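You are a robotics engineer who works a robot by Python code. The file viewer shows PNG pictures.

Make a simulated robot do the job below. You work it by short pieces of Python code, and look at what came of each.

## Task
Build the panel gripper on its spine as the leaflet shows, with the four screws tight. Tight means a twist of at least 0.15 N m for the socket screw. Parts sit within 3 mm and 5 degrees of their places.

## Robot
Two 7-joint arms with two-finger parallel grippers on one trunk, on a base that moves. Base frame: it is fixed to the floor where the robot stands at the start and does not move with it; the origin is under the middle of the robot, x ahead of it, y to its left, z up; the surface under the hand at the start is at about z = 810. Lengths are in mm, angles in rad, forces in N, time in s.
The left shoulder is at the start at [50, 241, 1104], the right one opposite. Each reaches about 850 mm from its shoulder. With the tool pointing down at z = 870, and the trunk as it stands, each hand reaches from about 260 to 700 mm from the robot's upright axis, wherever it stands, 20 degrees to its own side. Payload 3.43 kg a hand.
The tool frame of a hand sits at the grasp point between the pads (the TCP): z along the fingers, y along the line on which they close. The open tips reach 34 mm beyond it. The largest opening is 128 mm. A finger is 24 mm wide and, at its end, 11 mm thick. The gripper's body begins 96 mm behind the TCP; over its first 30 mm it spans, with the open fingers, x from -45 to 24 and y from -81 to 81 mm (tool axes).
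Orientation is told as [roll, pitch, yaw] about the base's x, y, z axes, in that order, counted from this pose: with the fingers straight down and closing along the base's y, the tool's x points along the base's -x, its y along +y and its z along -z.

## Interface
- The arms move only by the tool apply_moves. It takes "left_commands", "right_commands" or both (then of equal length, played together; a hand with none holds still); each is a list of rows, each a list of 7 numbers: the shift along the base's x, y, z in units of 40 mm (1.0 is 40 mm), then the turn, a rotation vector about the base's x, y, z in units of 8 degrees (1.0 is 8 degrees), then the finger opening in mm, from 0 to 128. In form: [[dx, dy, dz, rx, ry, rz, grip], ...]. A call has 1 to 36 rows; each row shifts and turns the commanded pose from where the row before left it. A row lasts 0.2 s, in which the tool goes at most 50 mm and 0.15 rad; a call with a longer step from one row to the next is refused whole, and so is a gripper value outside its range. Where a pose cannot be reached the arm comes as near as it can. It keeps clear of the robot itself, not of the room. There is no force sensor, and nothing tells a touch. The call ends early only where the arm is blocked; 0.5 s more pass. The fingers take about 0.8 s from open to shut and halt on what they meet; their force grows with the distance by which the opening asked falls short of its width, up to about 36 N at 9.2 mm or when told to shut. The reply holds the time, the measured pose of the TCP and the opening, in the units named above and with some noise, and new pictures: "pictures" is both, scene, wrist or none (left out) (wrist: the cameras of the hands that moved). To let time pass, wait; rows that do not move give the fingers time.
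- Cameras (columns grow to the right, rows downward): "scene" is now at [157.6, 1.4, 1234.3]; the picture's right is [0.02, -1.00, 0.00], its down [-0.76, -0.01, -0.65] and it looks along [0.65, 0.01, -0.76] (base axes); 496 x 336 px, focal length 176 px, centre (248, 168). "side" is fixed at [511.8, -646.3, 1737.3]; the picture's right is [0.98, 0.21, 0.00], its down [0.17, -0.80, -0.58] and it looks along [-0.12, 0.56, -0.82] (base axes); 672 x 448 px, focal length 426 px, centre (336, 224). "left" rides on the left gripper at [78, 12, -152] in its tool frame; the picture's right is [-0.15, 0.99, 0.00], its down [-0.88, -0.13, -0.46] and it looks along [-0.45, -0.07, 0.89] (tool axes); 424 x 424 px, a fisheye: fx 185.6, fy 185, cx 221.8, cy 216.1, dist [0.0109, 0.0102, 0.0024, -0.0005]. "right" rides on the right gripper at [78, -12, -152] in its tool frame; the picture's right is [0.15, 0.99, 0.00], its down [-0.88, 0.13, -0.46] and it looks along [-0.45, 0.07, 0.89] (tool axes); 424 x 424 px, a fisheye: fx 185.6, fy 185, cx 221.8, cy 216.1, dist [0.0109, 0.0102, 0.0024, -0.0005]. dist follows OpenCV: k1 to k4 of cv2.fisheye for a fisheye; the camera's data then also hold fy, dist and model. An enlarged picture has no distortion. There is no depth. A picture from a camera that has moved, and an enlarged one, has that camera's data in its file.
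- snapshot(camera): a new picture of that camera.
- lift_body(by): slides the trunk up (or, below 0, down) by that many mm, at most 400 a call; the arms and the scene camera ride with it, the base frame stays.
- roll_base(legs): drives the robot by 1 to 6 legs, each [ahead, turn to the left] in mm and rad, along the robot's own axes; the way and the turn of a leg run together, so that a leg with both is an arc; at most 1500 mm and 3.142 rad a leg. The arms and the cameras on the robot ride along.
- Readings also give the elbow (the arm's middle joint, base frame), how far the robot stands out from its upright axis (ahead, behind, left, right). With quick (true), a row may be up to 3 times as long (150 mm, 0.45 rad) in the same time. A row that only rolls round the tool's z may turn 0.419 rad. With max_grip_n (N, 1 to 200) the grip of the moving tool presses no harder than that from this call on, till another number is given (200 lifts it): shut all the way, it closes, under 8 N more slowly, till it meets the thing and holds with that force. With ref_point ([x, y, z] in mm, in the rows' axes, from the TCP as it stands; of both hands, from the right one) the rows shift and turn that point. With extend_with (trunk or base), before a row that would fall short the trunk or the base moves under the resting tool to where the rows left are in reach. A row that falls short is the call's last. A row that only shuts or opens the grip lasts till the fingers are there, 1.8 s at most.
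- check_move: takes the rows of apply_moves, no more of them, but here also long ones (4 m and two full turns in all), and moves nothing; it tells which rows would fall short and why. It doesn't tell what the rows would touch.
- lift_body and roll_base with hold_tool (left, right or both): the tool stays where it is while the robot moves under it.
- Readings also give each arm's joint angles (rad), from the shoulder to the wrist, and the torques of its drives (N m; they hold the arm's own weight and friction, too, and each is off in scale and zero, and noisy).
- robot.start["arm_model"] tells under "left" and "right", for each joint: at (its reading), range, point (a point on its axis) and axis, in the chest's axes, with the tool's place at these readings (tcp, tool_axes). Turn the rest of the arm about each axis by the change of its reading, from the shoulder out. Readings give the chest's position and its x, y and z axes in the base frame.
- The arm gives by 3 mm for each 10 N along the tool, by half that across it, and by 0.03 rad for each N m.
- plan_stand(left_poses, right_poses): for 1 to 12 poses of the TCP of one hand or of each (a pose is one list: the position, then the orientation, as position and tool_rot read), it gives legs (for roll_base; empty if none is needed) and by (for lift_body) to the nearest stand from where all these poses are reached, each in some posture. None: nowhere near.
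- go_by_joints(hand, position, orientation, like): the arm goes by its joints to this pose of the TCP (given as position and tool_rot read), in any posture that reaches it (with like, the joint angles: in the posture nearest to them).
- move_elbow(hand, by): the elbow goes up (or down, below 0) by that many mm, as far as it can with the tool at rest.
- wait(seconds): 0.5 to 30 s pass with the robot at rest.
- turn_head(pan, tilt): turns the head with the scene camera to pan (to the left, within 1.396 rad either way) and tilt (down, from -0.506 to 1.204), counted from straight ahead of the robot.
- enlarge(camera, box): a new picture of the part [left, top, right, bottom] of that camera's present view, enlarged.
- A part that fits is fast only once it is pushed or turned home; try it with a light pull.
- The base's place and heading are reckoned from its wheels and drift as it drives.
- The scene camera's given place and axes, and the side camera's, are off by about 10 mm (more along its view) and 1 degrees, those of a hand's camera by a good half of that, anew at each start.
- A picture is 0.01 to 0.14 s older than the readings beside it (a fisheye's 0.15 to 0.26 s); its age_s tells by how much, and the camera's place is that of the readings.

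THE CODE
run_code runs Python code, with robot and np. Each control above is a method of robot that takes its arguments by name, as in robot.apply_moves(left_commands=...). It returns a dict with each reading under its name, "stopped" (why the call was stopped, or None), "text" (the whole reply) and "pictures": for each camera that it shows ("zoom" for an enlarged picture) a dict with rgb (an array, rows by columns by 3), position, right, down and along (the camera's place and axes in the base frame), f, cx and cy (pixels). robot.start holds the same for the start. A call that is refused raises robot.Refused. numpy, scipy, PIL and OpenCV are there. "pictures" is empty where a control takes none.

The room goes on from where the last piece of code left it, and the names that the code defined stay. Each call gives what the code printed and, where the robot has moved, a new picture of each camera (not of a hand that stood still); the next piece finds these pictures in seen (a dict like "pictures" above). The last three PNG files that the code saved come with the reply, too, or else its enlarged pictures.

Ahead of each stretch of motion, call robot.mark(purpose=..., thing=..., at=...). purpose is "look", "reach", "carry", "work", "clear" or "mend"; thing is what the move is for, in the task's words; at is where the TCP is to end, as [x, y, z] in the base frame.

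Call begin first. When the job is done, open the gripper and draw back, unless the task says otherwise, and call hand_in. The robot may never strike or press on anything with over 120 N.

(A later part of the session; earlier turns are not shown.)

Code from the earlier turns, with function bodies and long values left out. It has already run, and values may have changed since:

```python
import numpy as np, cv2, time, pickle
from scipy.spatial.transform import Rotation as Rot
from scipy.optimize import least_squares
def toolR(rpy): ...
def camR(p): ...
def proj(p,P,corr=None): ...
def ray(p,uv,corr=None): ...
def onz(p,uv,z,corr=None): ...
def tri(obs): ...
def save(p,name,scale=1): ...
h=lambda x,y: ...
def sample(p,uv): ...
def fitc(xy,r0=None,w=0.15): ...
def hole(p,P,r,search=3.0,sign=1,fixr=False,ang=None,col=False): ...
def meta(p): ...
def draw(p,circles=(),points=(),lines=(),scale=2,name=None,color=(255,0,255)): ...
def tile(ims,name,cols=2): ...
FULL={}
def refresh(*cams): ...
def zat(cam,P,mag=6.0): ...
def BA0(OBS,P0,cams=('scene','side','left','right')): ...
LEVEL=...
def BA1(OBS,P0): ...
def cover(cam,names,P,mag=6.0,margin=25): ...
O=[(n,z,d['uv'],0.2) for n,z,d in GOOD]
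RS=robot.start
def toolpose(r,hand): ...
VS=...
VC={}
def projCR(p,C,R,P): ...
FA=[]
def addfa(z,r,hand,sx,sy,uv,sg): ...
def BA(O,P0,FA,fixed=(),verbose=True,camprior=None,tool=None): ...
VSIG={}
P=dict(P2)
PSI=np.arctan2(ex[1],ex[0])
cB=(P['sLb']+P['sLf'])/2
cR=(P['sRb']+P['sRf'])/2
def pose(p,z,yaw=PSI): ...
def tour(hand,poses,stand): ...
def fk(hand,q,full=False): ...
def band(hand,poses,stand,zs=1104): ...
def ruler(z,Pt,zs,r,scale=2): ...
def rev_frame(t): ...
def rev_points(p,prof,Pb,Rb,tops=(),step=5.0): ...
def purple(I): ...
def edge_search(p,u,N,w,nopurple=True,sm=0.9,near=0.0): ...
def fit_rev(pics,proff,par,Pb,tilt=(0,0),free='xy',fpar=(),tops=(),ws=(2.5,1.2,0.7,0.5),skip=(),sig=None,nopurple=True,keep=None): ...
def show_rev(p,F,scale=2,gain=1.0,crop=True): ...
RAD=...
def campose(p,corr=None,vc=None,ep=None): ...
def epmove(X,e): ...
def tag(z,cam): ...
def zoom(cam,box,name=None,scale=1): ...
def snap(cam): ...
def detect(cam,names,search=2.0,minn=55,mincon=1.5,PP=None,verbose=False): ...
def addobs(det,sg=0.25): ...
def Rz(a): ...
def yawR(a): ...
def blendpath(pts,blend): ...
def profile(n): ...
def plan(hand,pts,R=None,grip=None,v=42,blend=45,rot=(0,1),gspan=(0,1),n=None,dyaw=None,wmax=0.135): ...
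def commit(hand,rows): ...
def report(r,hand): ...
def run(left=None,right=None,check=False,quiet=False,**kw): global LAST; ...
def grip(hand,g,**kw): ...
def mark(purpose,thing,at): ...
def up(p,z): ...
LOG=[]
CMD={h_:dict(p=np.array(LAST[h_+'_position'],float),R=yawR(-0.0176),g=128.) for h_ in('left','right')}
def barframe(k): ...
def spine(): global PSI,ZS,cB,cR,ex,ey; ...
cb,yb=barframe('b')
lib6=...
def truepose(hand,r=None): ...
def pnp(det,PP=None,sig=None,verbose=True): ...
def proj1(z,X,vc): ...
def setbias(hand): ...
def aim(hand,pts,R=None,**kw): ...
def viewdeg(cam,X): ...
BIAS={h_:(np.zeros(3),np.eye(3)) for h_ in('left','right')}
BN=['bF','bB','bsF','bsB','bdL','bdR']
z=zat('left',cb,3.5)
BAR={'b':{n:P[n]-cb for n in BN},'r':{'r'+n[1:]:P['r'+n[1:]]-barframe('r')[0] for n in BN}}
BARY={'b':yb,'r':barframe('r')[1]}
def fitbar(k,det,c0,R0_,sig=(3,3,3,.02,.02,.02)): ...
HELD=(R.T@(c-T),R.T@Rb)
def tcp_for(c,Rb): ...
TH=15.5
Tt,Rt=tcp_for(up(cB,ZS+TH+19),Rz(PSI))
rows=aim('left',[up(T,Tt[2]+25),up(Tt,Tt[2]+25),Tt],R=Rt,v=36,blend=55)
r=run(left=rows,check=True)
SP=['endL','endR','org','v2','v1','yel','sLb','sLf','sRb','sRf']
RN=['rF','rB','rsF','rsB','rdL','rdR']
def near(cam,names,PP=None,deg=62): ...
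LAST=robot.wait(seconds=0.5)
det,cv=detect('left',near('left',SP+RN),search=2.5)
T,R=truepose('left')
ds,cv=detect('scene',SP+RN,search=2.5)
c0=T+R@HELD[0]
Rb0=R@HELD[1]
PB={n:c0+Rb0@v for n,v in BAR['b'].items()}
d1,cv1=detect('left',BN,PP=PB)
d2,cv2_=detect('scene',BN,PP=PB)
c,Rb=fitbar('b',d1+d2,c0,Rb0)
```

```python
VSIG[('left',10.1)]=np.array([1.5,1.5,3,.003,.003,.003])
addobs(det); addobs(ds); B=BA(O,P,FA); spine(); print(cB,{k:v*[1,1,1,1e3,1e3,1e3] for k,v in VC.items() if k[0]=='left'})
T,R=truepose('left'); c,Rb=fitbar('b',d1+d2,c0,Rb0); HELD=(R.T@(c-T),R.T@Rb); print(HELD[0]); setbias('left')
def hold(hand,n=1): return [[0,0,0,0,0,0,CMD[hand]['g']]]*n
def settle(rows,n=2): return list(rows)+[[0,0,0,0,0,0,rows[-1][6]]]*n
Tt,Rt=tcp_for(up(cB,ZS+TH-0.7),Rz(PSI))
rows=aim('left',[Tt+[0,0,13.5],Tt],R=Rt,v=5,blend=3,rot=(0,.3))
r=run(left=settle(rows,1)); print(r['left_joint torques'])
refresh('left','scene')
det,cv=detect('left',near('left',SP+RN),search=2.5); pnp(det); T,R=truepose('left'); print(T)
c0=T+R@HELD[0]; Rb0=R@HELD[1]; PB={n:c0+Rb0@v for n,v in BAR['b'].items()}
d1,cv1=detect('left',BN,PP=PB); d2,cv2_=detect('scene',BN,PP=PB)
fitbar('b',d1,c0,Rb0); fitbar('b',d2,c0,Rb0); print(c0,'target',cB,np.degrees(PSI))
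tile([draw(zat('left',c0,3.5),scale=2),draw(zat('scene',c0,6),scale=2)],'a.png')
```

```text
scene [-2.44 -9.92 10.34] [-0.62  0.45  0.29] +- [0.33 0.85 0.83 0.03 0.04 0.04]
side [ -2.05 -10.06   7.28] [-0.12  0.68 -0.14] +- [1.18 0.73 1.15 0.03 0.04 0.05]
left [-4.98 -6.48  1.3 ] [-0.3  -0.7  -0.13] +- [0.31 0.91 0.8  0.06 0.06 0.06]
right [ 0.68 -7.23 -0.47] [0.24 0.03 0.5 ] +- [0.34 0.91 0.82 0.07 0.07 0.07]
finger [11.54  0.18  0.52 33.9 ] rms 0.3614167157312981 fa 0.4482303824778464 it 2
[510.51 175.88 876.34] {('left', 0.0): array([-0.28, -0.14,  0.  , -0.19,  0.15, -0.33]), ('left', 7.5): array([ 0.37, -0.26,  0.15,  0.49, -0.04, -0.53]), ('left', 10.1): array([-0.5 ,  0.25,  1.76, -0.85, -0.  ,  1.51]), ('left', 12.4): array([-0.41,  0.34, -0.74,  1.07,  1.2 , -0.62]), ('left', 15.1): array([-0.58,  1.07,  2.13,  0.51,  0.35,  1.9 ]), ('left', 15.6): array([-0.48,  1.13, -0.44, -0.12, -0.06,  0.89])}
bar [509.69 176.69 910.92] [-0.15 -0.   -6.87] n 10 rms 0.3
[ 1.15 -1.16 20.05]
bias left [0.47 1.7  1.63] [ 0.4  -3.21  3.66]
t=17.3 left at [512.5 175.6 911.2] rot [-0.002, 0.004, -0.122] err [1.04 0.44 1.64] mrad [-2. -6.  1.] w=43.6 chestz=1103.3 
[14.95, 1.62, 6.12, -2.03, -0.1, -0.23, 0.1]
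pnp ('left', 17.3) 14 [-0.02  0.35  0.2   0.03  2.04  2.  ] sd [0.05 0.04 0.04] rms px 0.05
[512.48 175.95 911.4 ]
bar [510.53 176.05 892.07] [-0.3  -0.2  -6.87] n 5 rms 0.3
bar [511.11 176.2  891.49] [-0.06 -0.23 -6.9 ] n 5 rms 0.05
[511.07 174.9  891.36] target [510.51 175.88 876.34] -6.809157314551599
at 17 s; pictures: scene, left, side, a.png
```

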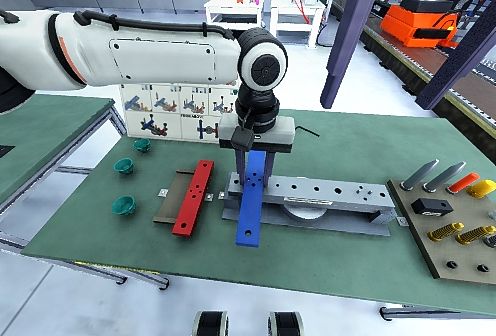

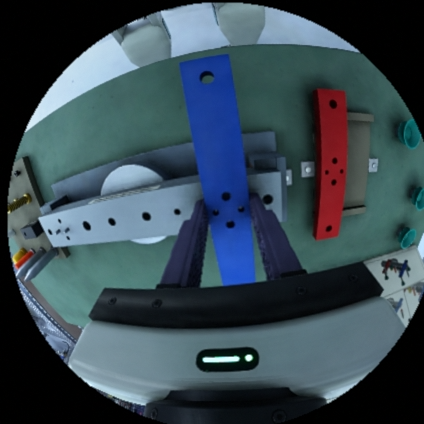

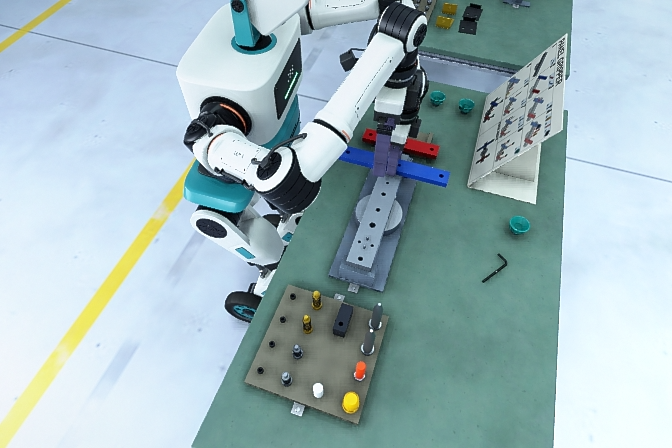

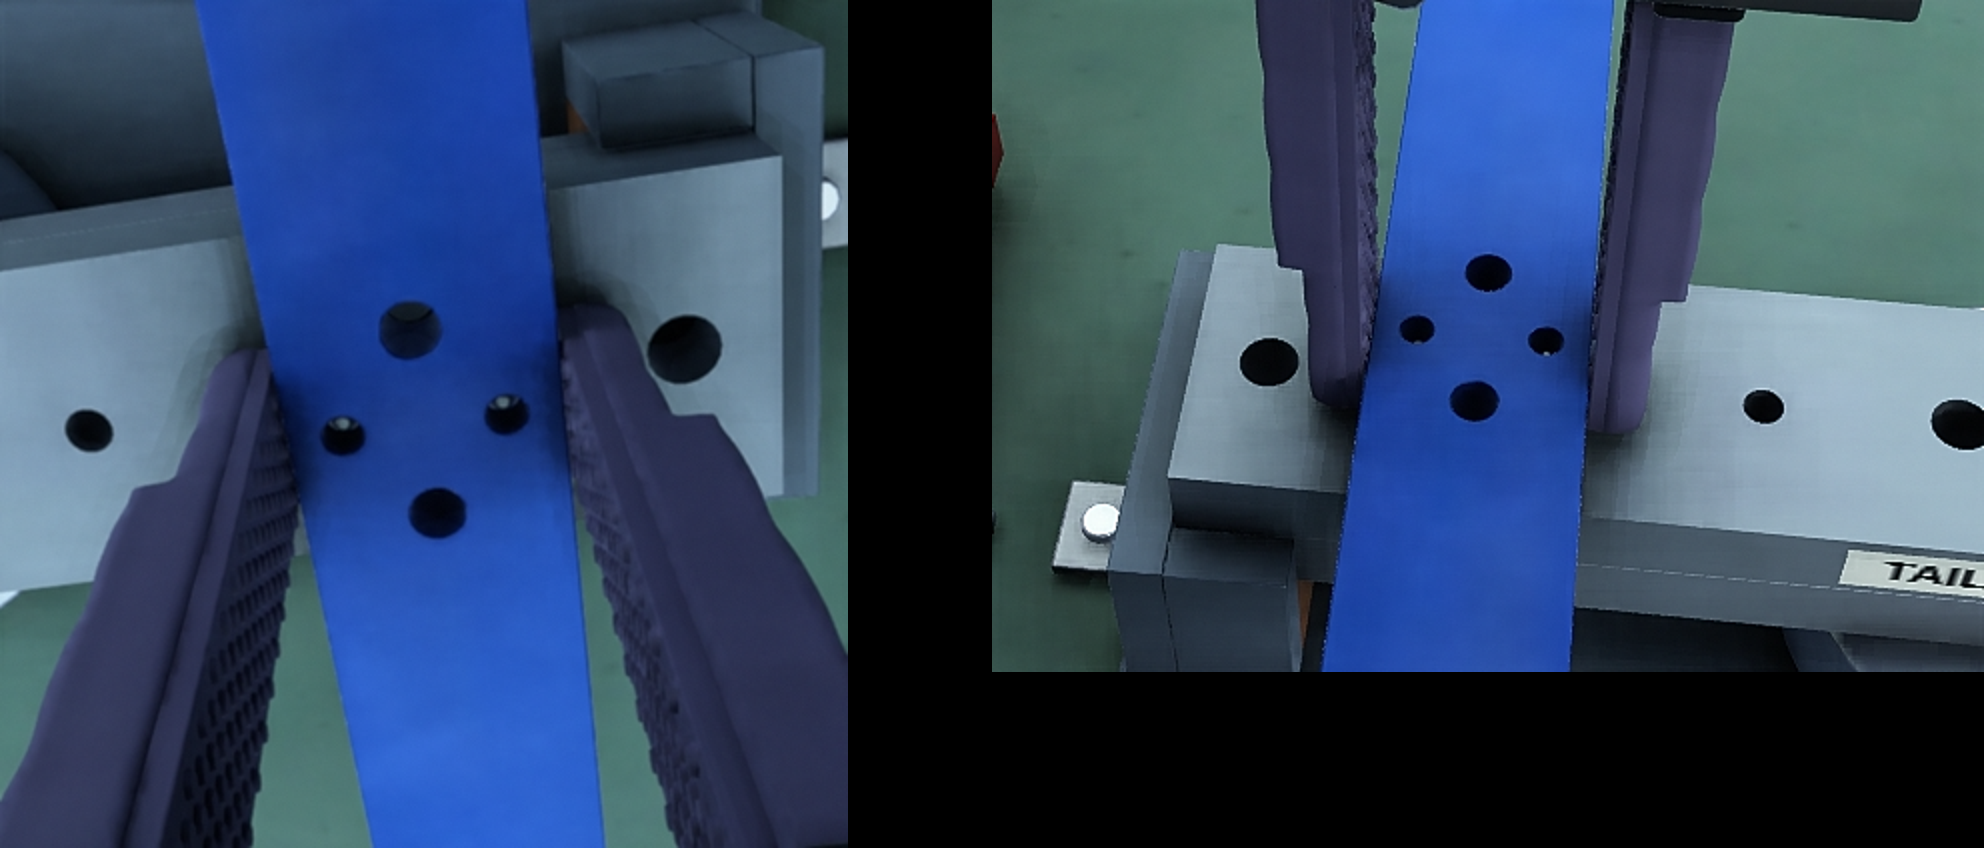

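```python
addobs(det)
mark('work','blue bar',CMD['left']['p']-[0,0,2])
r=run(left=[[0,0,-2/40,0,0,0,0],[0,0,0,0,0,0,0]]); print(r['left_joint torques'])
park=np.array([450,565,1010.])
mark('clear','blue bar',park)
r=grip('left',62)
cr,yr=barframe('r')
L=plan('left',[CMD['left']['p']+[0,0,90],park],R=yawR(PSI),grip=70,blend=50,gspan=(.3,1))
hov=up(cr,cr[2]+34+25)
mark('reach','red bar',up(cr,cr[2]+22))
Rr=hold('right',3)+plan('right',[up(cr,hov[2]+130),hov],R=yawR(yr),grip=58,blend=70,rot=(0,.8))
print(len(L),len(Rr))
r=run(left=L,right=settle(Rr),check=True)
refresh('right','scene','left')
for n in BN: P[n+'2']=up(cB,ZS+TH)+Rz(PSI)@BAR['b'][n]; RAD[n+'2']=RAD[n]
BN2=[n+'2' for n in BN]; LEVEL['b2']=BN2; SP=[n for n in SP if n not in('sLb','sLf')]
for cam in('right','scene','left'):
    det,cv=detect(cam,near(cam,SP+RN+BN2,deg=66),search=3); addobs(det); print(cam,len(det))
B=BA(O,P,FA); spine(); print(VC['right',LAST['time_s']]*[1,1,1,1000,1000,1000])
print([P[n] for n in BN2],ZS,cB)
cr,yr=barframe('r'); print(cr,np.degrees(yr)); setbias('right')
save(zat('right',cr,3.5),'a.png',2)
```

```text
t=17.8 left at [512.5 175.7 911.2] rot [-0.002, 0.004, -0.122] err [1.04 0.54 3.64] mrad [-2. -6.  1.] w=43.6 chestz=1103.3 
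[12.43, 1.58, 4.95, -1.39, 0.36, -0.46, 0.08]
t=18.7 left at [510.4 175.6 911.4] rot [-0.001, 0.004, -0.124] err [-1.06  0.44  3.84] mrad [-1. -6. -1.] w=61.4 chestz=1103.2 
14 17
t=22.6 left at [ 450.   565.3 1011.1] rot [0.001, 0.002, -0.117] err [0.  0.3 1.1] mrad [1. 2. 2.] w=69.6 chestz=1104.2 
t=22.6 right at [515.4 329.  886.9] rot [-0.001, -0.004, -0.117] err [-3.65 -2.34 -0.59] mrad [-1. -4.  2.] w=58.3 chestz=1104.2 
right 12
scene 19
left 13
scene [-2.35 -9.91 10.24] [-0.63  0.44  0.28] +- [0.26 0.83 0.81 0.03 0.03 0.03]
side [-1.61 -9.69  6.3 ] [-0.12  0.66 -0.16] +- [1.1  0.68 0.94 0.03 0.04 0.04]
left [-4.93 -6.34  1.33] [-0.26 -0.69 -0.17] +- [0.27 0.87 0.78 0.05 0.04 0.05]
right [ 0.65 -7.05 -0.57] [0.26 0.01 0.43] +- [0.29 0.88 0.79 0.06 0.06 0.06]
finger [11.56  0.14  0.55 33.9 ] rms 0.35052983319008263 fa 0.5282439199589438 it 2
[ 0.31 -0.32  0.31 -2.27  0.11  1.49]
[array([381.8 , 191.72, 891.72]), array([639.32, 160.67, 891.72]), array([494.71, 178.14, 891.74]), array([526.44, 174.26, 891.73]), array([512.13, 189.06, 891.72]), array([509.04, 163.31, 891.72])] 875.9090925927948 [510.65 175.94 875.91]
[519.14 331.6  828.  ] -6.784160632106159
bias right [-3.34 -2.67 -0.27] [-3.73 -3.74  3.15]
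at 23 s; pictures: scene, right, left, side, a.png
```

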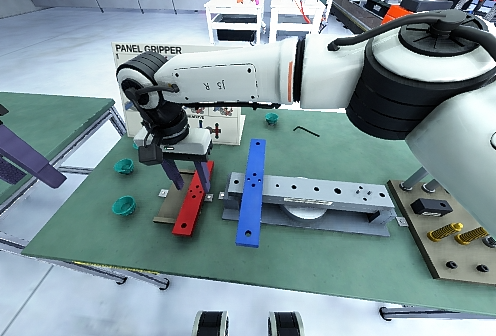

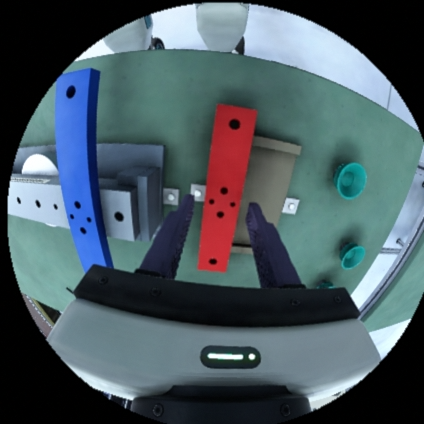

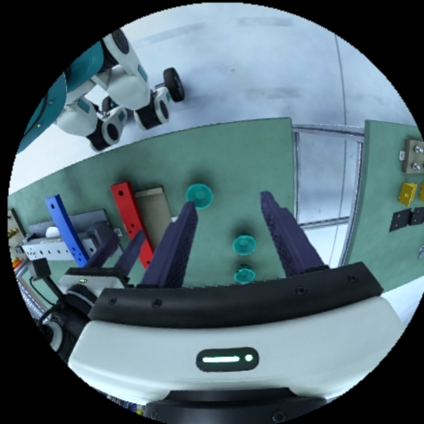

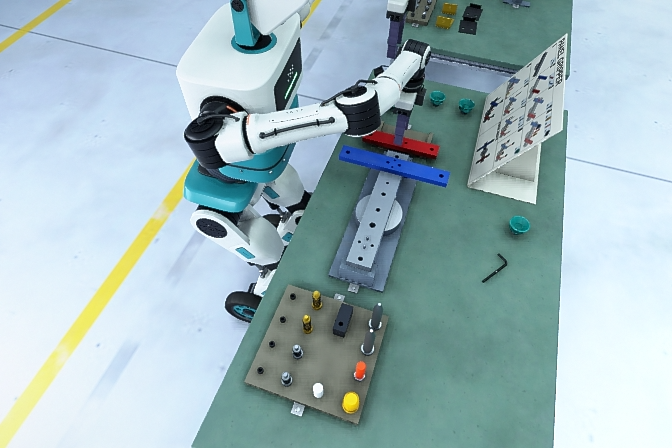

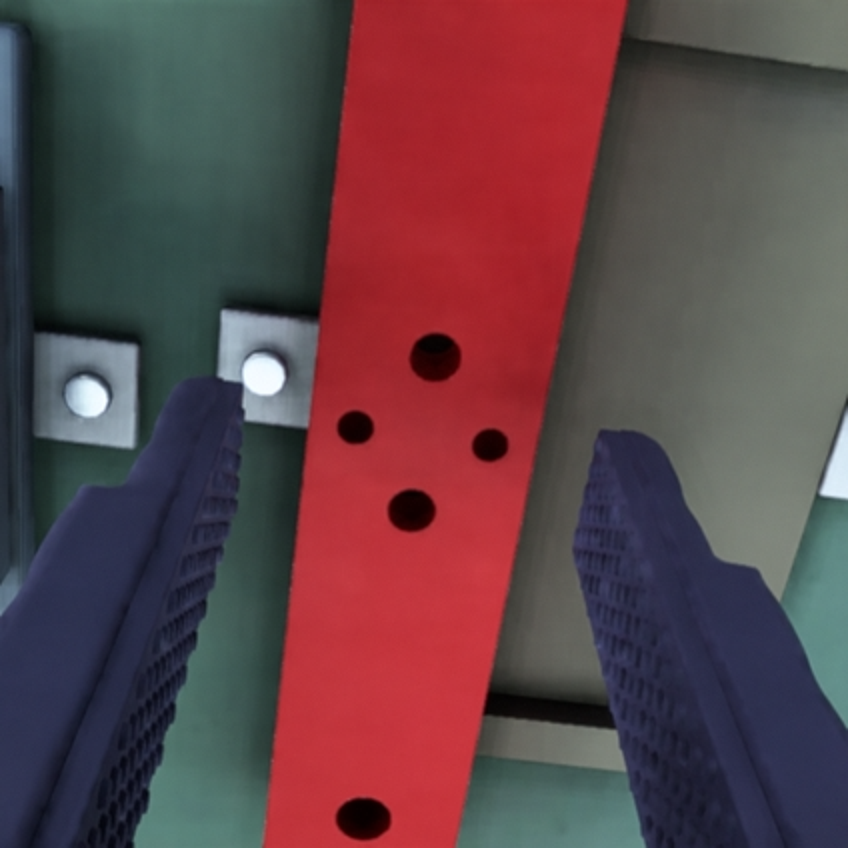

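```python
TH=15.8
rows=aim('right',[up(cr,cr[2]+40),up(cr,cr[2]+22)],R=yawR(yr),v=16,blend=10)
r=run(right=rows); print(r['right_joint torques'])
r=grip('right',0); print(r['right_joint torques'])
refresh('right')
det,cv=detect('right',near('right',SP+RN+BN2,deg=66),search=3)
pnp([d for d in det if d[0] not in RN]); T,R=truepose('right'); print(T)
c,Rb=fitbar('r',det,cr,Rz(yr),sig=(3,3,.2,.002,.002,.02))
HELD=(R.T@(c-T),R.T@Rb); print(HELD[0]); setbias('right')
save(zat('right',cr,3.5),'a.png',2)
```

```text
t=23.8 right at [521.2 334.7 849.7] rot [-0.001, -0.004, -0.117] err [-1.28  0.43 -0.57] mrad [-5. -8.  5.] w=58.3 chestz=1104.2 
[16.14, 1.06, 3.98, -1.39, -0.12, -0.15, 0.05]
t=25.0 right at [521.5 334.2 849.8] rot [0.006, 0.004, -0.123] err [-0.98 -0.07 -0.47] mrad [ 3. -0. -1.] w=43.7 chestz=1104.2 
[15.93, 0.51, 3.89, -1.96, 0.05, 0.04, -0.02]
pnp ('right', 25.0) 1 [ 1.62  0.06  0.62 -0.93  0.4   1.65] sd [0.41 0.44 0.49] rms px 0.04
[523.12 334.26 850.42]
bar [519.8  333.32 827.61] [-0.    0.25 -6.83] n 6 rms 0.25
[ 3.09 -1.45 22.82]
bias right [ 0.64 -0.01  0.15] [ 1.77 -0.09  0.18]
at 25 s; pictures: scene, right, side, a.png
```

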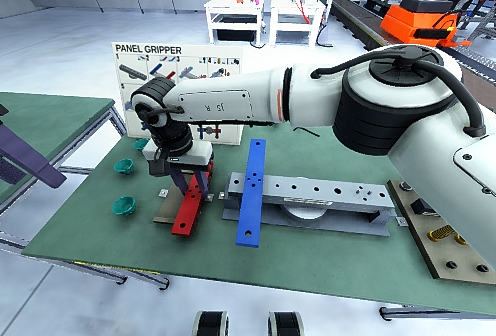

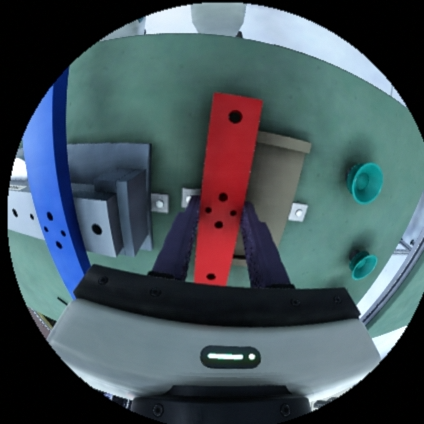

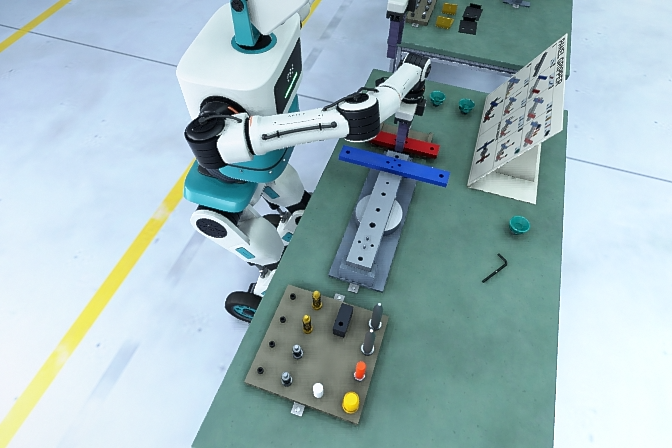

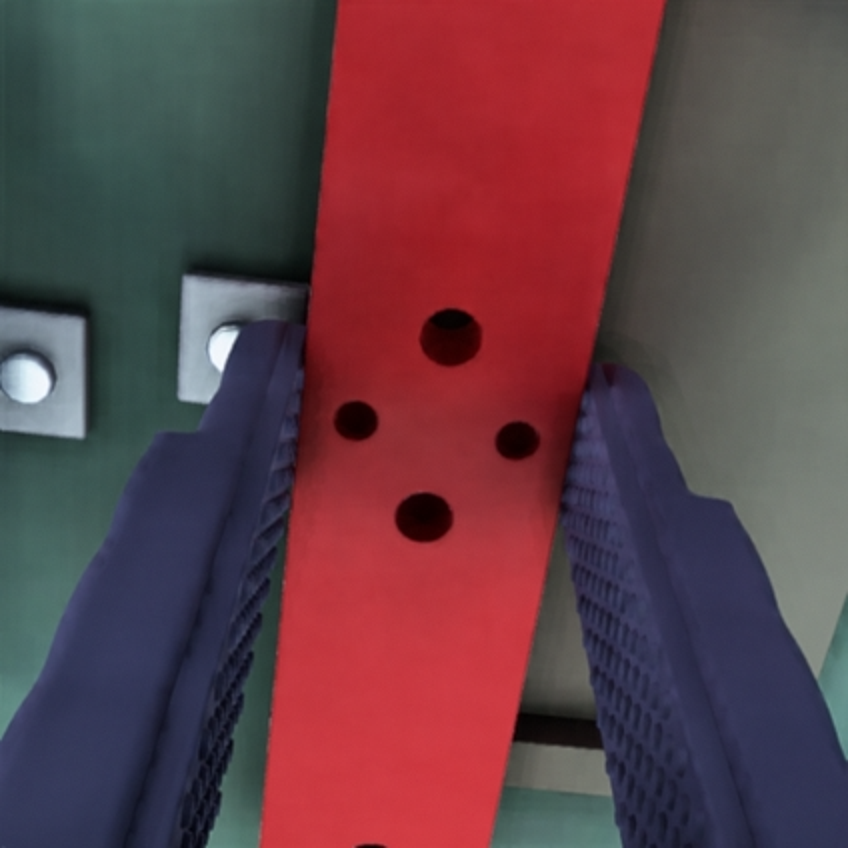

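```python
FULLLOG=[]
_rep=report
def report(r,hand):
    _rep(r,hand); FULLLOG.append({k:v for k,v in r.items() if k not in('pictures','text')})
T,R=truepose('right')
BIAS['right']=(np.array([-.5,0,0]),np.eye(3))
Tt,Rt=tcp_for(up(cR,ZS+TH+19),Rz(PSI))
mark('carry','red bar',Tt-[0,0,19])
rows=aim('right',[up(T,Tt[2]+30),up(Tt,Tt[2]+30),Tt],R=Rt,v=38,blend=55)
r=run(right=settle(rows),check=True); print(r['chest position'],r['chest axes'],r['right_joint angles'])
def barcheck(hand,k,names,target):
    global HELD
    refresh(hand,'scene')
    det,cv=detect(hand,near(hand,SP+BN2,deg=66),search=3); pnp(det); T,R=truepose(hand); print(T)
    c0=T+R@HELD[0]; Rb0=R@HELD[1]; PB={n:c0+Rb0@v for n,v in BAR[k].items()}
    d1,cv1=detect(hand,names,PP=PB,search=3); d2,cv2_=detect('scene',names,PP=PB,search=3)
    fitbar(k,d1,c0,Rb0)
    if d2: fitbar(k,d2,c0,Rb0)
    c,Rb=fitbar(k,d1+d2,c0,Rb0); HELD=(R.T@(c-T),R.T@Rb); print('held',HELD[0],'target',target,np.degrees(PSI)); setbias(hand)
    tile([draw(zat(hand,c0,3.5),scale=2),draw(zat('scene',c0,6),scale=2)],'a.png'); return det
det=barcheck('right','r',RN,cR); addobs(det)
```

```text
t=28.9 right at [483.5 -81.3 934. ] rot [0.008, 0.005, -0.125] err [-0.22 -0.63  0.46] mrad [ 3.  5. -4.] w=43.7 chestz=1102.3 
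[86.8, 194.5, 1102.3] [[0.9998, -0.0179, -0.0002], [0.0179, 0.9998, 0.0002], [0.0002, -0.0002, 1.0]] [1.951, 1.051, -1.801, 2.018, -1.353, 1.58, -2.089]
pnp ('right', 28.9) 11 [ 0.99  0.45  0.89 -1.43 -0.51 -0.47] sd [0.09 0.06 0.15] rms px 0.08
[484.49 -80.85 934.89]
bar [480.68 -79.73 912.12] [ 0.38  0.15 -6.81] n 6 rms 0.25
bar [480.91 -79.54 911.87] [ 0.48  0.08 -6.94] n 4 rms 0.08
bar [480.89 -79.7  911.7 ] [ 0.35  0.   -6.85] n 10 rms 0.46
held [ 3.62  0.54 23.21] target [480.   -81.62 875.92] -6.787783754693993
bias right [ 0.77 -0.19  1.35] [ 2.07  4.13 -4.94]
at 29 s; pictures: scene, right, side, a.png
```

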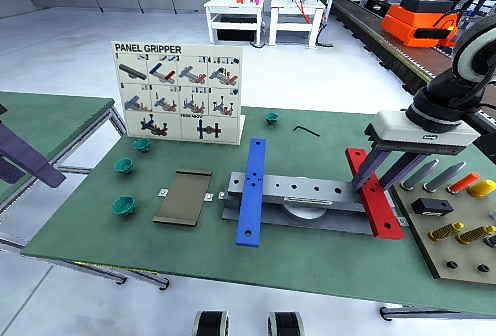

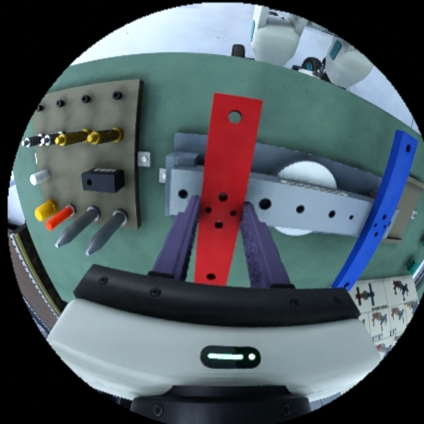

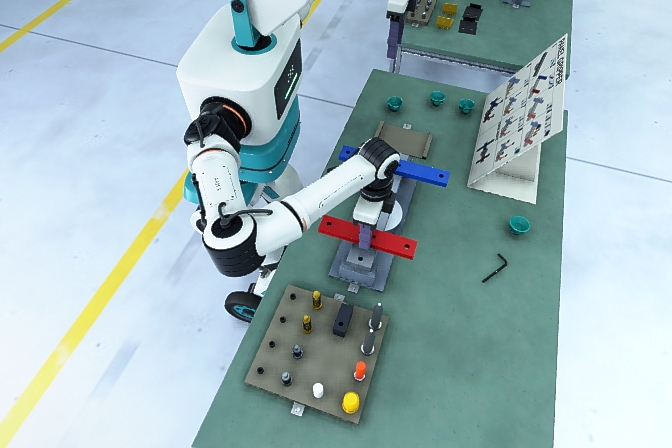

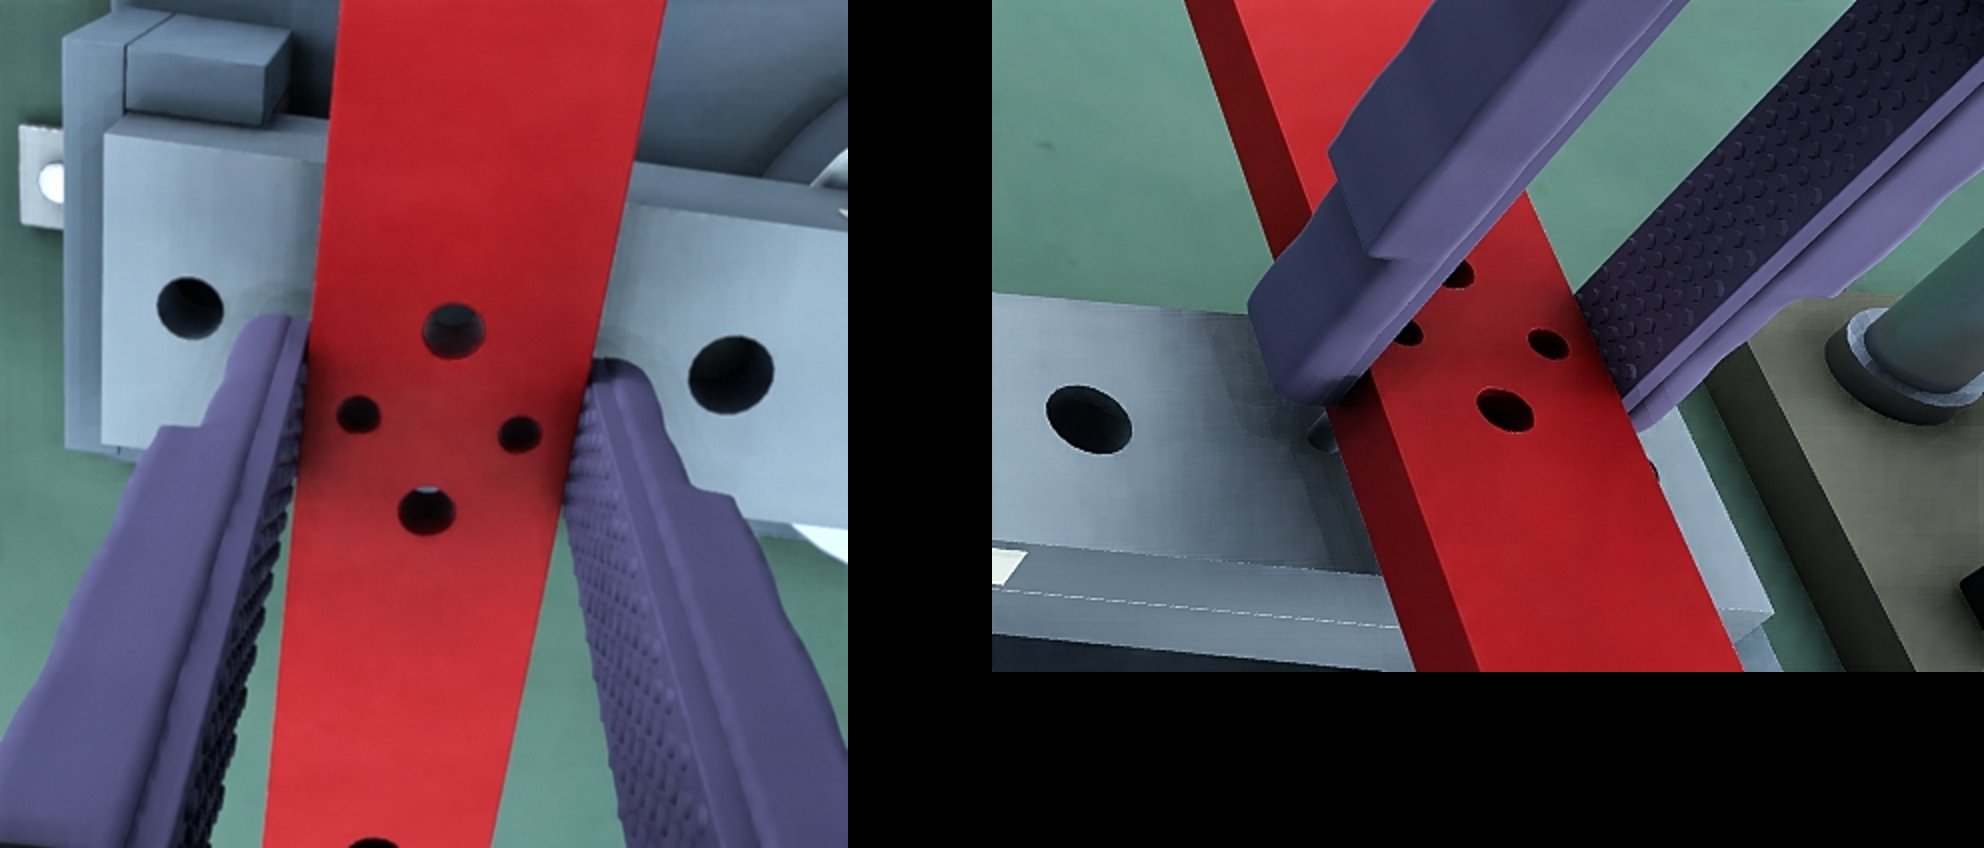

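```python
Tt,Rt=tcp_for(up(cR,ZS+TH-0.5),Rz(PSI))
rows=aim('right',[Tt+[0,0,12.5]],R=Rt,n=3)
r=run(right=settle(rows))
det=barcheck('right','r',RN,cR); addobs(det)
```

```text
t=30.0 right at [482.6 -84.6 925.1] rot [0.002, 0.0, -0.123] err [-0.25 -2.16 -0.46] mrad [ 3. -0. -4.] w=43.7 chestz=1102.3 
pnp ('right', 30.0) 11 [-0.08  0.91  1.4  -3.22 -3.19  1.27] sd [0.09 0.05 0.15] rms px 0.1
[482.52 -83.69 926.5 ]
bar [480.33 -82.64 903.91] [ 0.07 -0.24 -6.8 ] n 6 rms 0.25
bar [480.23 -82.4  903.74] [ 0.31 -0.17 -6.98] n 4 rms 0.1
bar [480.44 -82.63 903.58] [ 0.37 -0.36 -6.83] n 10 rms 0.37
held [ 2.28  0.82 22.9 ] target [480.   -81.62 875.92] -6.787783754693993
bias right [-0.33 -1.25  0.94] [-0.18 -3.43 -2.3 ]
at 30 s; pictures: scene, right, side, a.png
```

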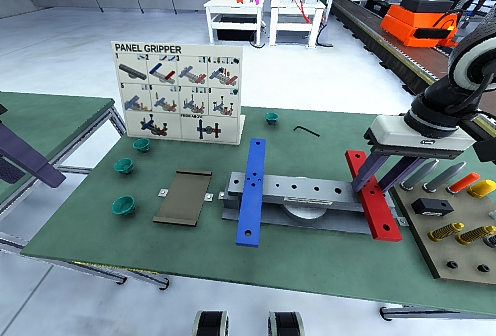

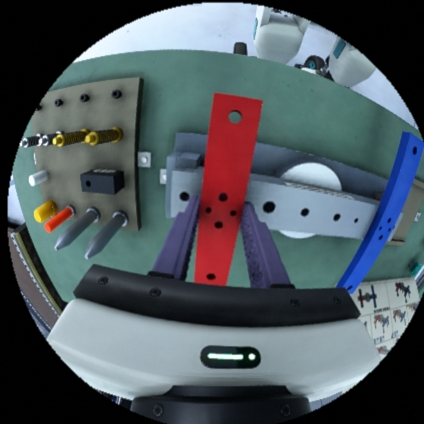

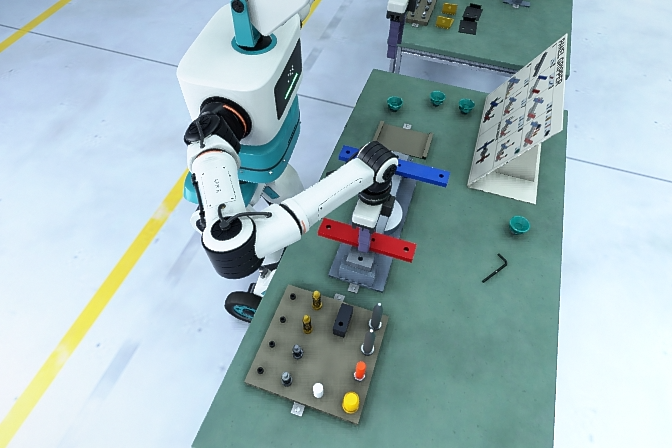

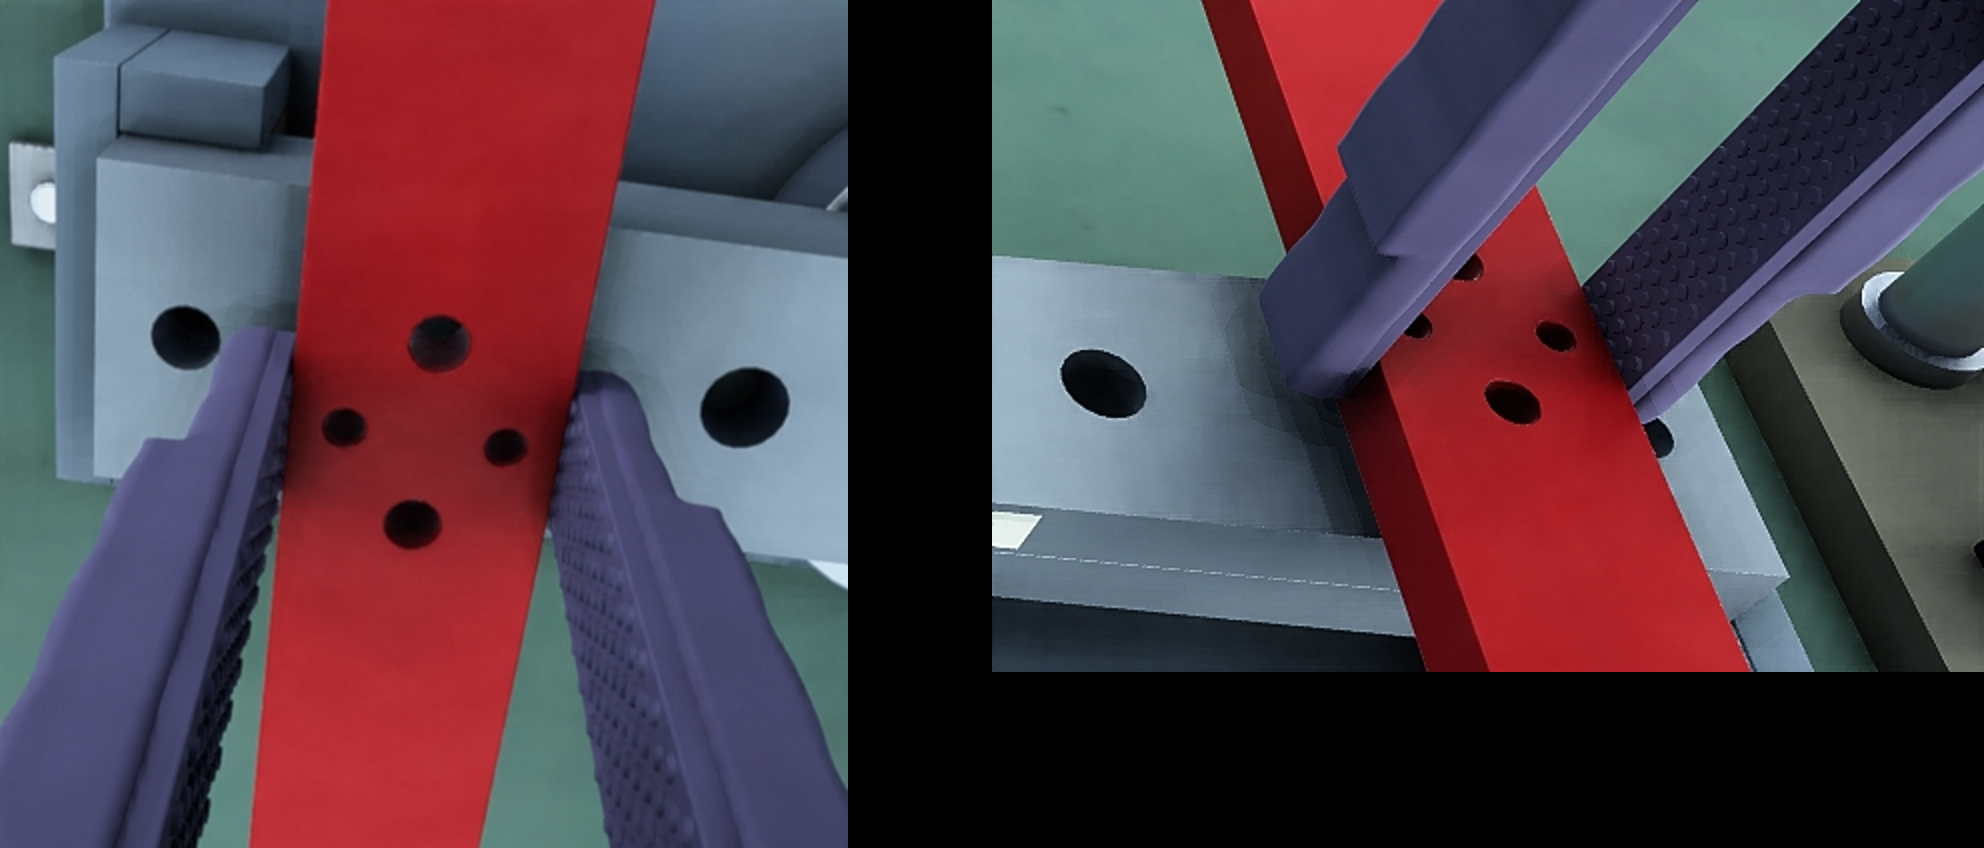

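```python
seenv={}
for n,z,uv,sg in O:
    if z['cam'] in('left','right'): seenv.setdefault(z['view'],z)
reads={(l[0],l[1]):l for l in LOG}
for v,z in seenv.items():
    Rc=camR(z); print(v,Rc.T@(z['piv']-z['position']))
for r in FULLLOG:
    for hand in('left','right'):
        T,R=toolpose(r,hand); Tf,Rf=fk(hand,r[hand+'_joint angles']); A=np.array(r['chest axes']).T
        Tf=np.array(r['chest position'])+A@Tf; print(r['time_s'],hand,T,Tf-T,Rot.from_matrix(A@Rf@R.T).as_rotvec()*1000)
z=FULL['right']; T,R=toolpose(LAST,'right'); print(R.T@(z['position']-T),R.T@camR(z))
```

```text
('left', 0.0) [ -0.34  -0.21 170.84]
('right', 0.0) [ -0.07  -0.83 171.39]
('left', 7.5) [ -0.09   0.08 170.43]
('right', 7.5) [  0.04   1.11 173.65]
('left', 10.1) [ -0.27  -0.46 171.07]
('left', 15.6) [  0.94  -0.4  171.17]
('left', 17.3) [ -0.1   -0.04 172.12]
('right', 22.6) [ -1.4    0.19 171.56]
('left', 22.6) [  0.21   0.56 171.32]
('right', 28.9) [ -1.19   1.34 171.79]
('right', 30.0) [ -1.19   0.   171.29]
28.9 left [ 450.2  565.2 1011.1] [-1.26  1.   -1.23] [ 0.84  0.54 -0.79]
28.9 right [483.5 -81.3 934. ] [-0.77  1.47 -0.81] [-2.47 -0.74  1.12]
30.0 left [ 450.3  565.1 1011.1] [-1.26  1.1  -1.27] [ 0.84  0.64 -0.79]
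30.0 right [482.6 -84.6 925.1] [-0.36  1.78 -0.11] [ 0.5  -1.55 -1.73]
[  77.47  -10.38 -152.42] [[ 0.15 -0.88 -0.45]
 [ 0.99  0.13  0.07]
 [-0.   -0.46  0.89]]
at 30 s; pictures: none, as the robot has not moved
```

```python
def nomR(hand):
    s=1 if hand=='left' else -1
    al=np.array([-0.4525,-0.0670*s,0.8892]); al/=np.linalg.norm(al); rt=np.cross([0,0,-1.],al)*-1; rt=np.array([al[1],-al[0],0]); rt/=np.linalg.norm(rt)
    return np.array([rt,np.cross(al,rt),al]).T
NOM={h_:nomR(h_) for h_ in('left','right')}; print(NOM)
for v,z in seenv.items():
    rr_=[r for r in [RS]+FULLLOG if r['time_s']==v[1]]; l=reads.get(v)
    if rr_: print(v,Rot.from_matrix(NOM[v[0]].T@toolR(rr_[0][v[0]+'_tool_rot']).T@camR(z)).as_rotvec()*1000)
def camtool(z,vc=True):
    R=camR(z); C=np.array(z['position'],float); v=VC.get(z.get('view')) if vc else None
    if v is not None:
        D=Rot.from_rotvec(v[3:]).as_matrix(); C=z['piv']+D@(C-z['piv'])+v[:3]; R=D@R
    return C+R[:,2]*171.3,R@NOM[z['cam']].T
def truepose(hand):
    assert FULL[hand]['view'][1]==float(LAST['time_s'])
    return camtool(FULL[hand])
VS['left']=VS['right']=np.array([.6,.6,.6,.002,.002,.002])
def refa():
    for i,(z,T,R,sx,sy,w,uv,sg) in enumerate(FA[:14]):
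        if z['cam'] in('left','right'): T,R=camtool(z,False)
        else:
            hand='right' if T[1]<0 else 'left'; T,R=camtool(seenv[hand,0.0])
        FA[i]=(z,T,R,sx,sy,w,uv,sg)
for k in range(2): refa(); B=BA(O,P,FA,verbose=k==1)
spine()
for v,z in seenv.items():
    if v in reads:
        T,R=camtool(z); l=reads[v]; print(v,'true-cmd',T-l[3],'read-true',l[2]-T,'VC',VC[v]*[1,1,1,1e3,1e3,1e3])
det=barcheck('right','r',RN,cR)
```

```text
{'left': array([[-0.15, -0.88, -0.45],
       [ 0.99, -0.13, -0.07],
       [ 0.  , -0.46,  0.89]]), 'right': array([[ 0.15, -0.88, -0.45],
       [ 0.99,  0.13,  0.07],
       [ 0.  , -0.46,  0.89]])}
('left', 0.0) [ 3.15 -0.07 -0.77]
('right', 0.0) [-0.84 -0.46  2.39]
('right', 28.9) [ 1.88  0.19 -2.07]
('right', 30.0) [1.31 0.63 1.49]
scene [ -2.48 -10.19  10.15] [-0.63  0.43  0.26] +- [0.28 0.83 0.82 0.03 0.03 0.03]
side [-0.99 -9.77  5.27] [-0.12  0.65 -0.17] +- [1.14 0.7  1.01 0.03 0.04 0.04]
left [-4.7  -6.06  1.31] [-0.26 -0.68 -0.18] +- [0.3  0.88 0.81 0.06 0.05 0.06]
right [ 0.96 -6.4  -0.89] [ 0.21 -0.03  0.4 ] +- [0.3  0.89 0.81 0.06 0.06 0.06]
finger [11.58  0.09  0.61 33.92] rms 0.3409830985030058 fa 0.5478818642965336 it 2
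('left', 10.1) true-cmd [1.23 0.08 2.08] read-true [-0.03 -0.82 -1.49] VC [-0.53  0.69  1.48 -0.76 -0.43  1.14]
('left', 15.6) true-cmd [0.68 0.69 1.49] read-true [ 0.27 -0.11  0.57] VC [-0.42  1.13 -0.64 -0.19 -0.59  0.56]
('left', 17.3) true-cmd [0.79 0.96 2.35] read-true [ 0.25 -0.52 -0.71] VC [ 0.05  0.34 -0.04  0.01  1.61  1.66]
('right', 22.6) true-cmd [-3.89 -1.21 -0.72] read-true [ 0.24 -1.13  0.14] VC [ 0.08 -0.26 -0.28 -1.83  0.65  1.5 ]
('left', 22.6) true-cmd [-0.57  0.23  0.54] read-true [0.57 0.07 0.56] VC [-0.03 -0.   -0.33 -0.23 -0.41 -0.29]
('right', 28.9) true-cmd [-0.82  0.63  0.67] read-true [ 0.6  -1.27 -0.21] VC [ 0.85  0.11  0.37 -0.37  0.22 -0.33]
('right', 30.0) true-cmd [-0.49 -0.4   0.39] read-true [ 0.24 -1.75 -0.85] VC [-0.21  0.56  0.86 -2.09 -2.45  1.43]
pnp ('right', 30.0) 11 [-0.25  0.52  0.79 -1.85 -2.47  1.39] sd [0.09 0.05 0.15] rms px 0.05
[482.32 -82.9  925.89]
bar [480.66 -82.83 904.04] [ 0.11 -0.24 -6.75] n 6 rms 0.27
bar [480.44 -82.2  904.12] [ 0.47 -0.16 -6.98] n 4 rms 0.08
bar [480.87 -82.8  903.52] [ 0.34 -0.42 -6.79] n 10 rms 0.47
held [ 1.48 -0.12 22.36] target [480.47 -81.74 875.87] -6.7717788749870875
bias right [-0.53 -0.45  0.33] [ 2.4  -1.37 -3.21]
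at 30 s; pictures: a.png
```

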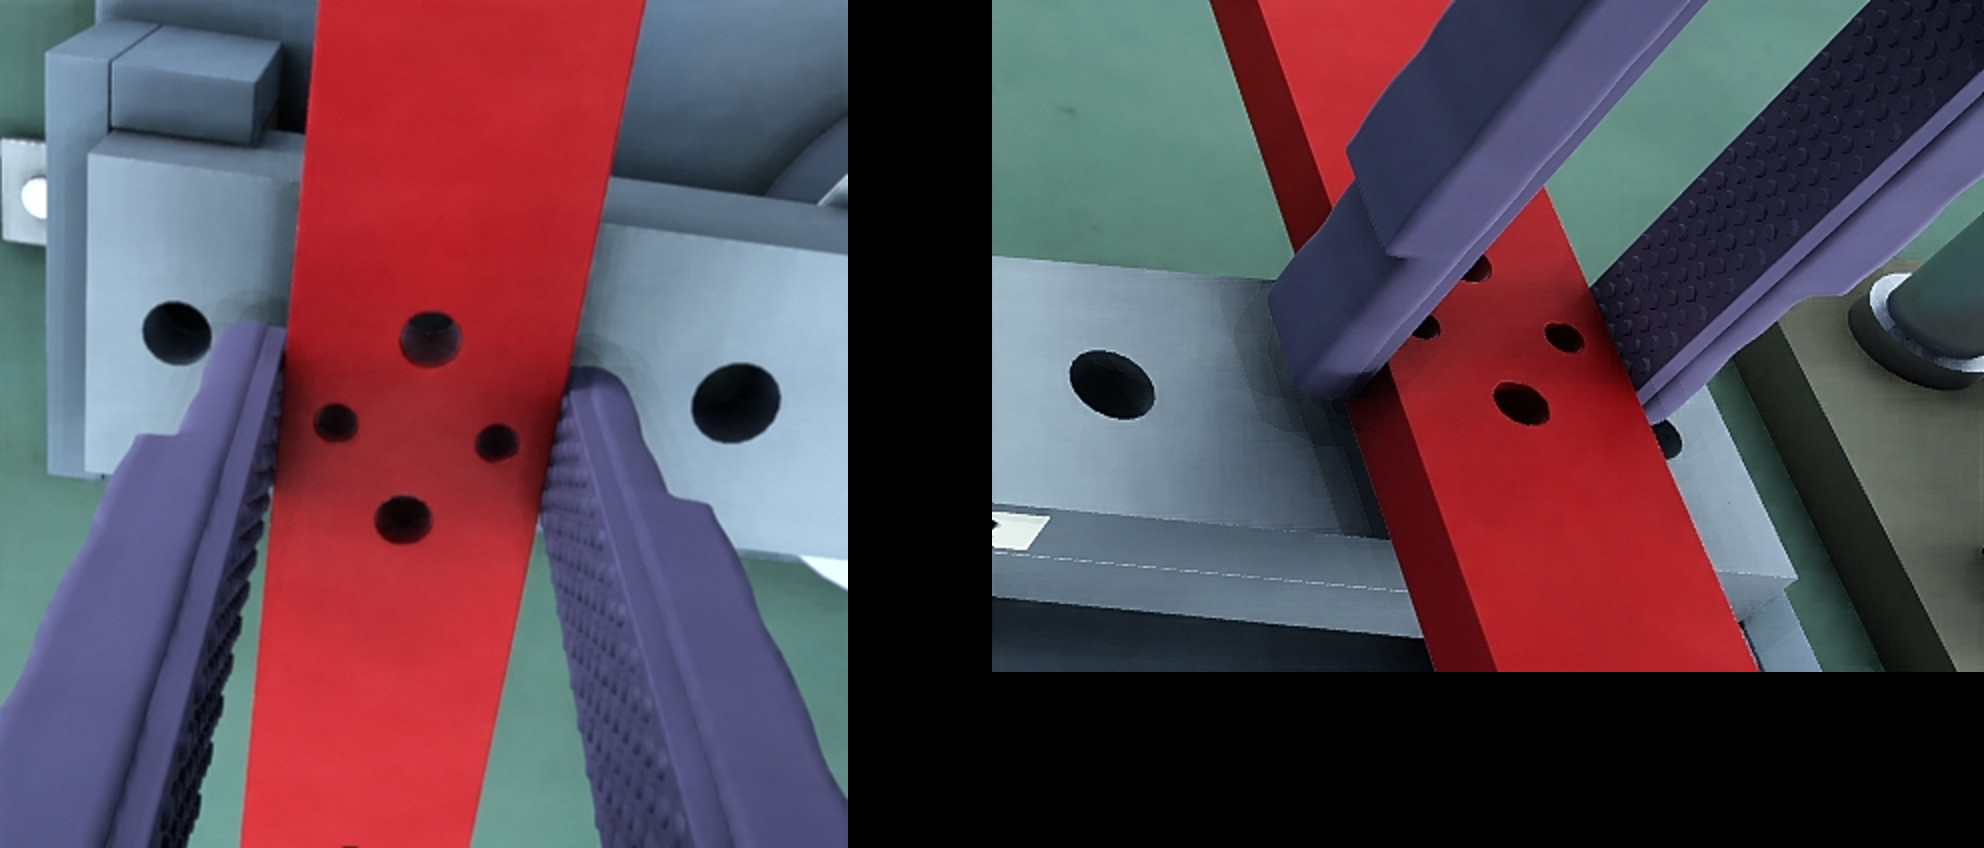

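```python
Tt,Rt=tcp_for(up(cR,ZS+TH),Rz(PSI)); Tt+=[0,-.3,0]
rows=aim('right',[Tt+[0,0,9],Tt-[0,0,2.5]],R=None,v=4.5,blend=2)
r=run(right=settle(rows,1)); print(r['right_joint torques'])
det=barcheck('right','r',RN,cR)
```

```text
t=31.5 right at [482.5 -82.4 913.5] rot [0.001, 0.002, -0.122] err [-0.13 -0.83  2.33] mrad [ 2.  2. -3.] w=43.7 chestz=1105.2 
[12.05, -2.97, 4.91, -1.61, -0.12, -0.19, 0.05]
pnp ('right', 31.5) 9 [ 0.61 -0.15  0.99  0.76  0.28  0.77] sd [0.12 0.05 0.13] rms px 0.1
[482.37 -81.7  914.03]
bar [480.62 -81.63 892.01] [ 0.27 -0.15 -6.77] n 6 rms 0.21
bar [480.47 -81.16 892.37] [ 0.3  -0.13 -6.86] n 4 rms 0.08
bar [480.7  -81.61 891.84] [ 0.24 -0.22 -6.78] n 10 rms 0.25
held [ 1.62 -0.16 22.19] target [480.47 -81.74 875.87] -6.7717788749870875
bias right [-0.26 -0.13  2.86] [ 3.16  2.08 -3.18]
at 32 s; pictures: scene, right, side, a.png
```

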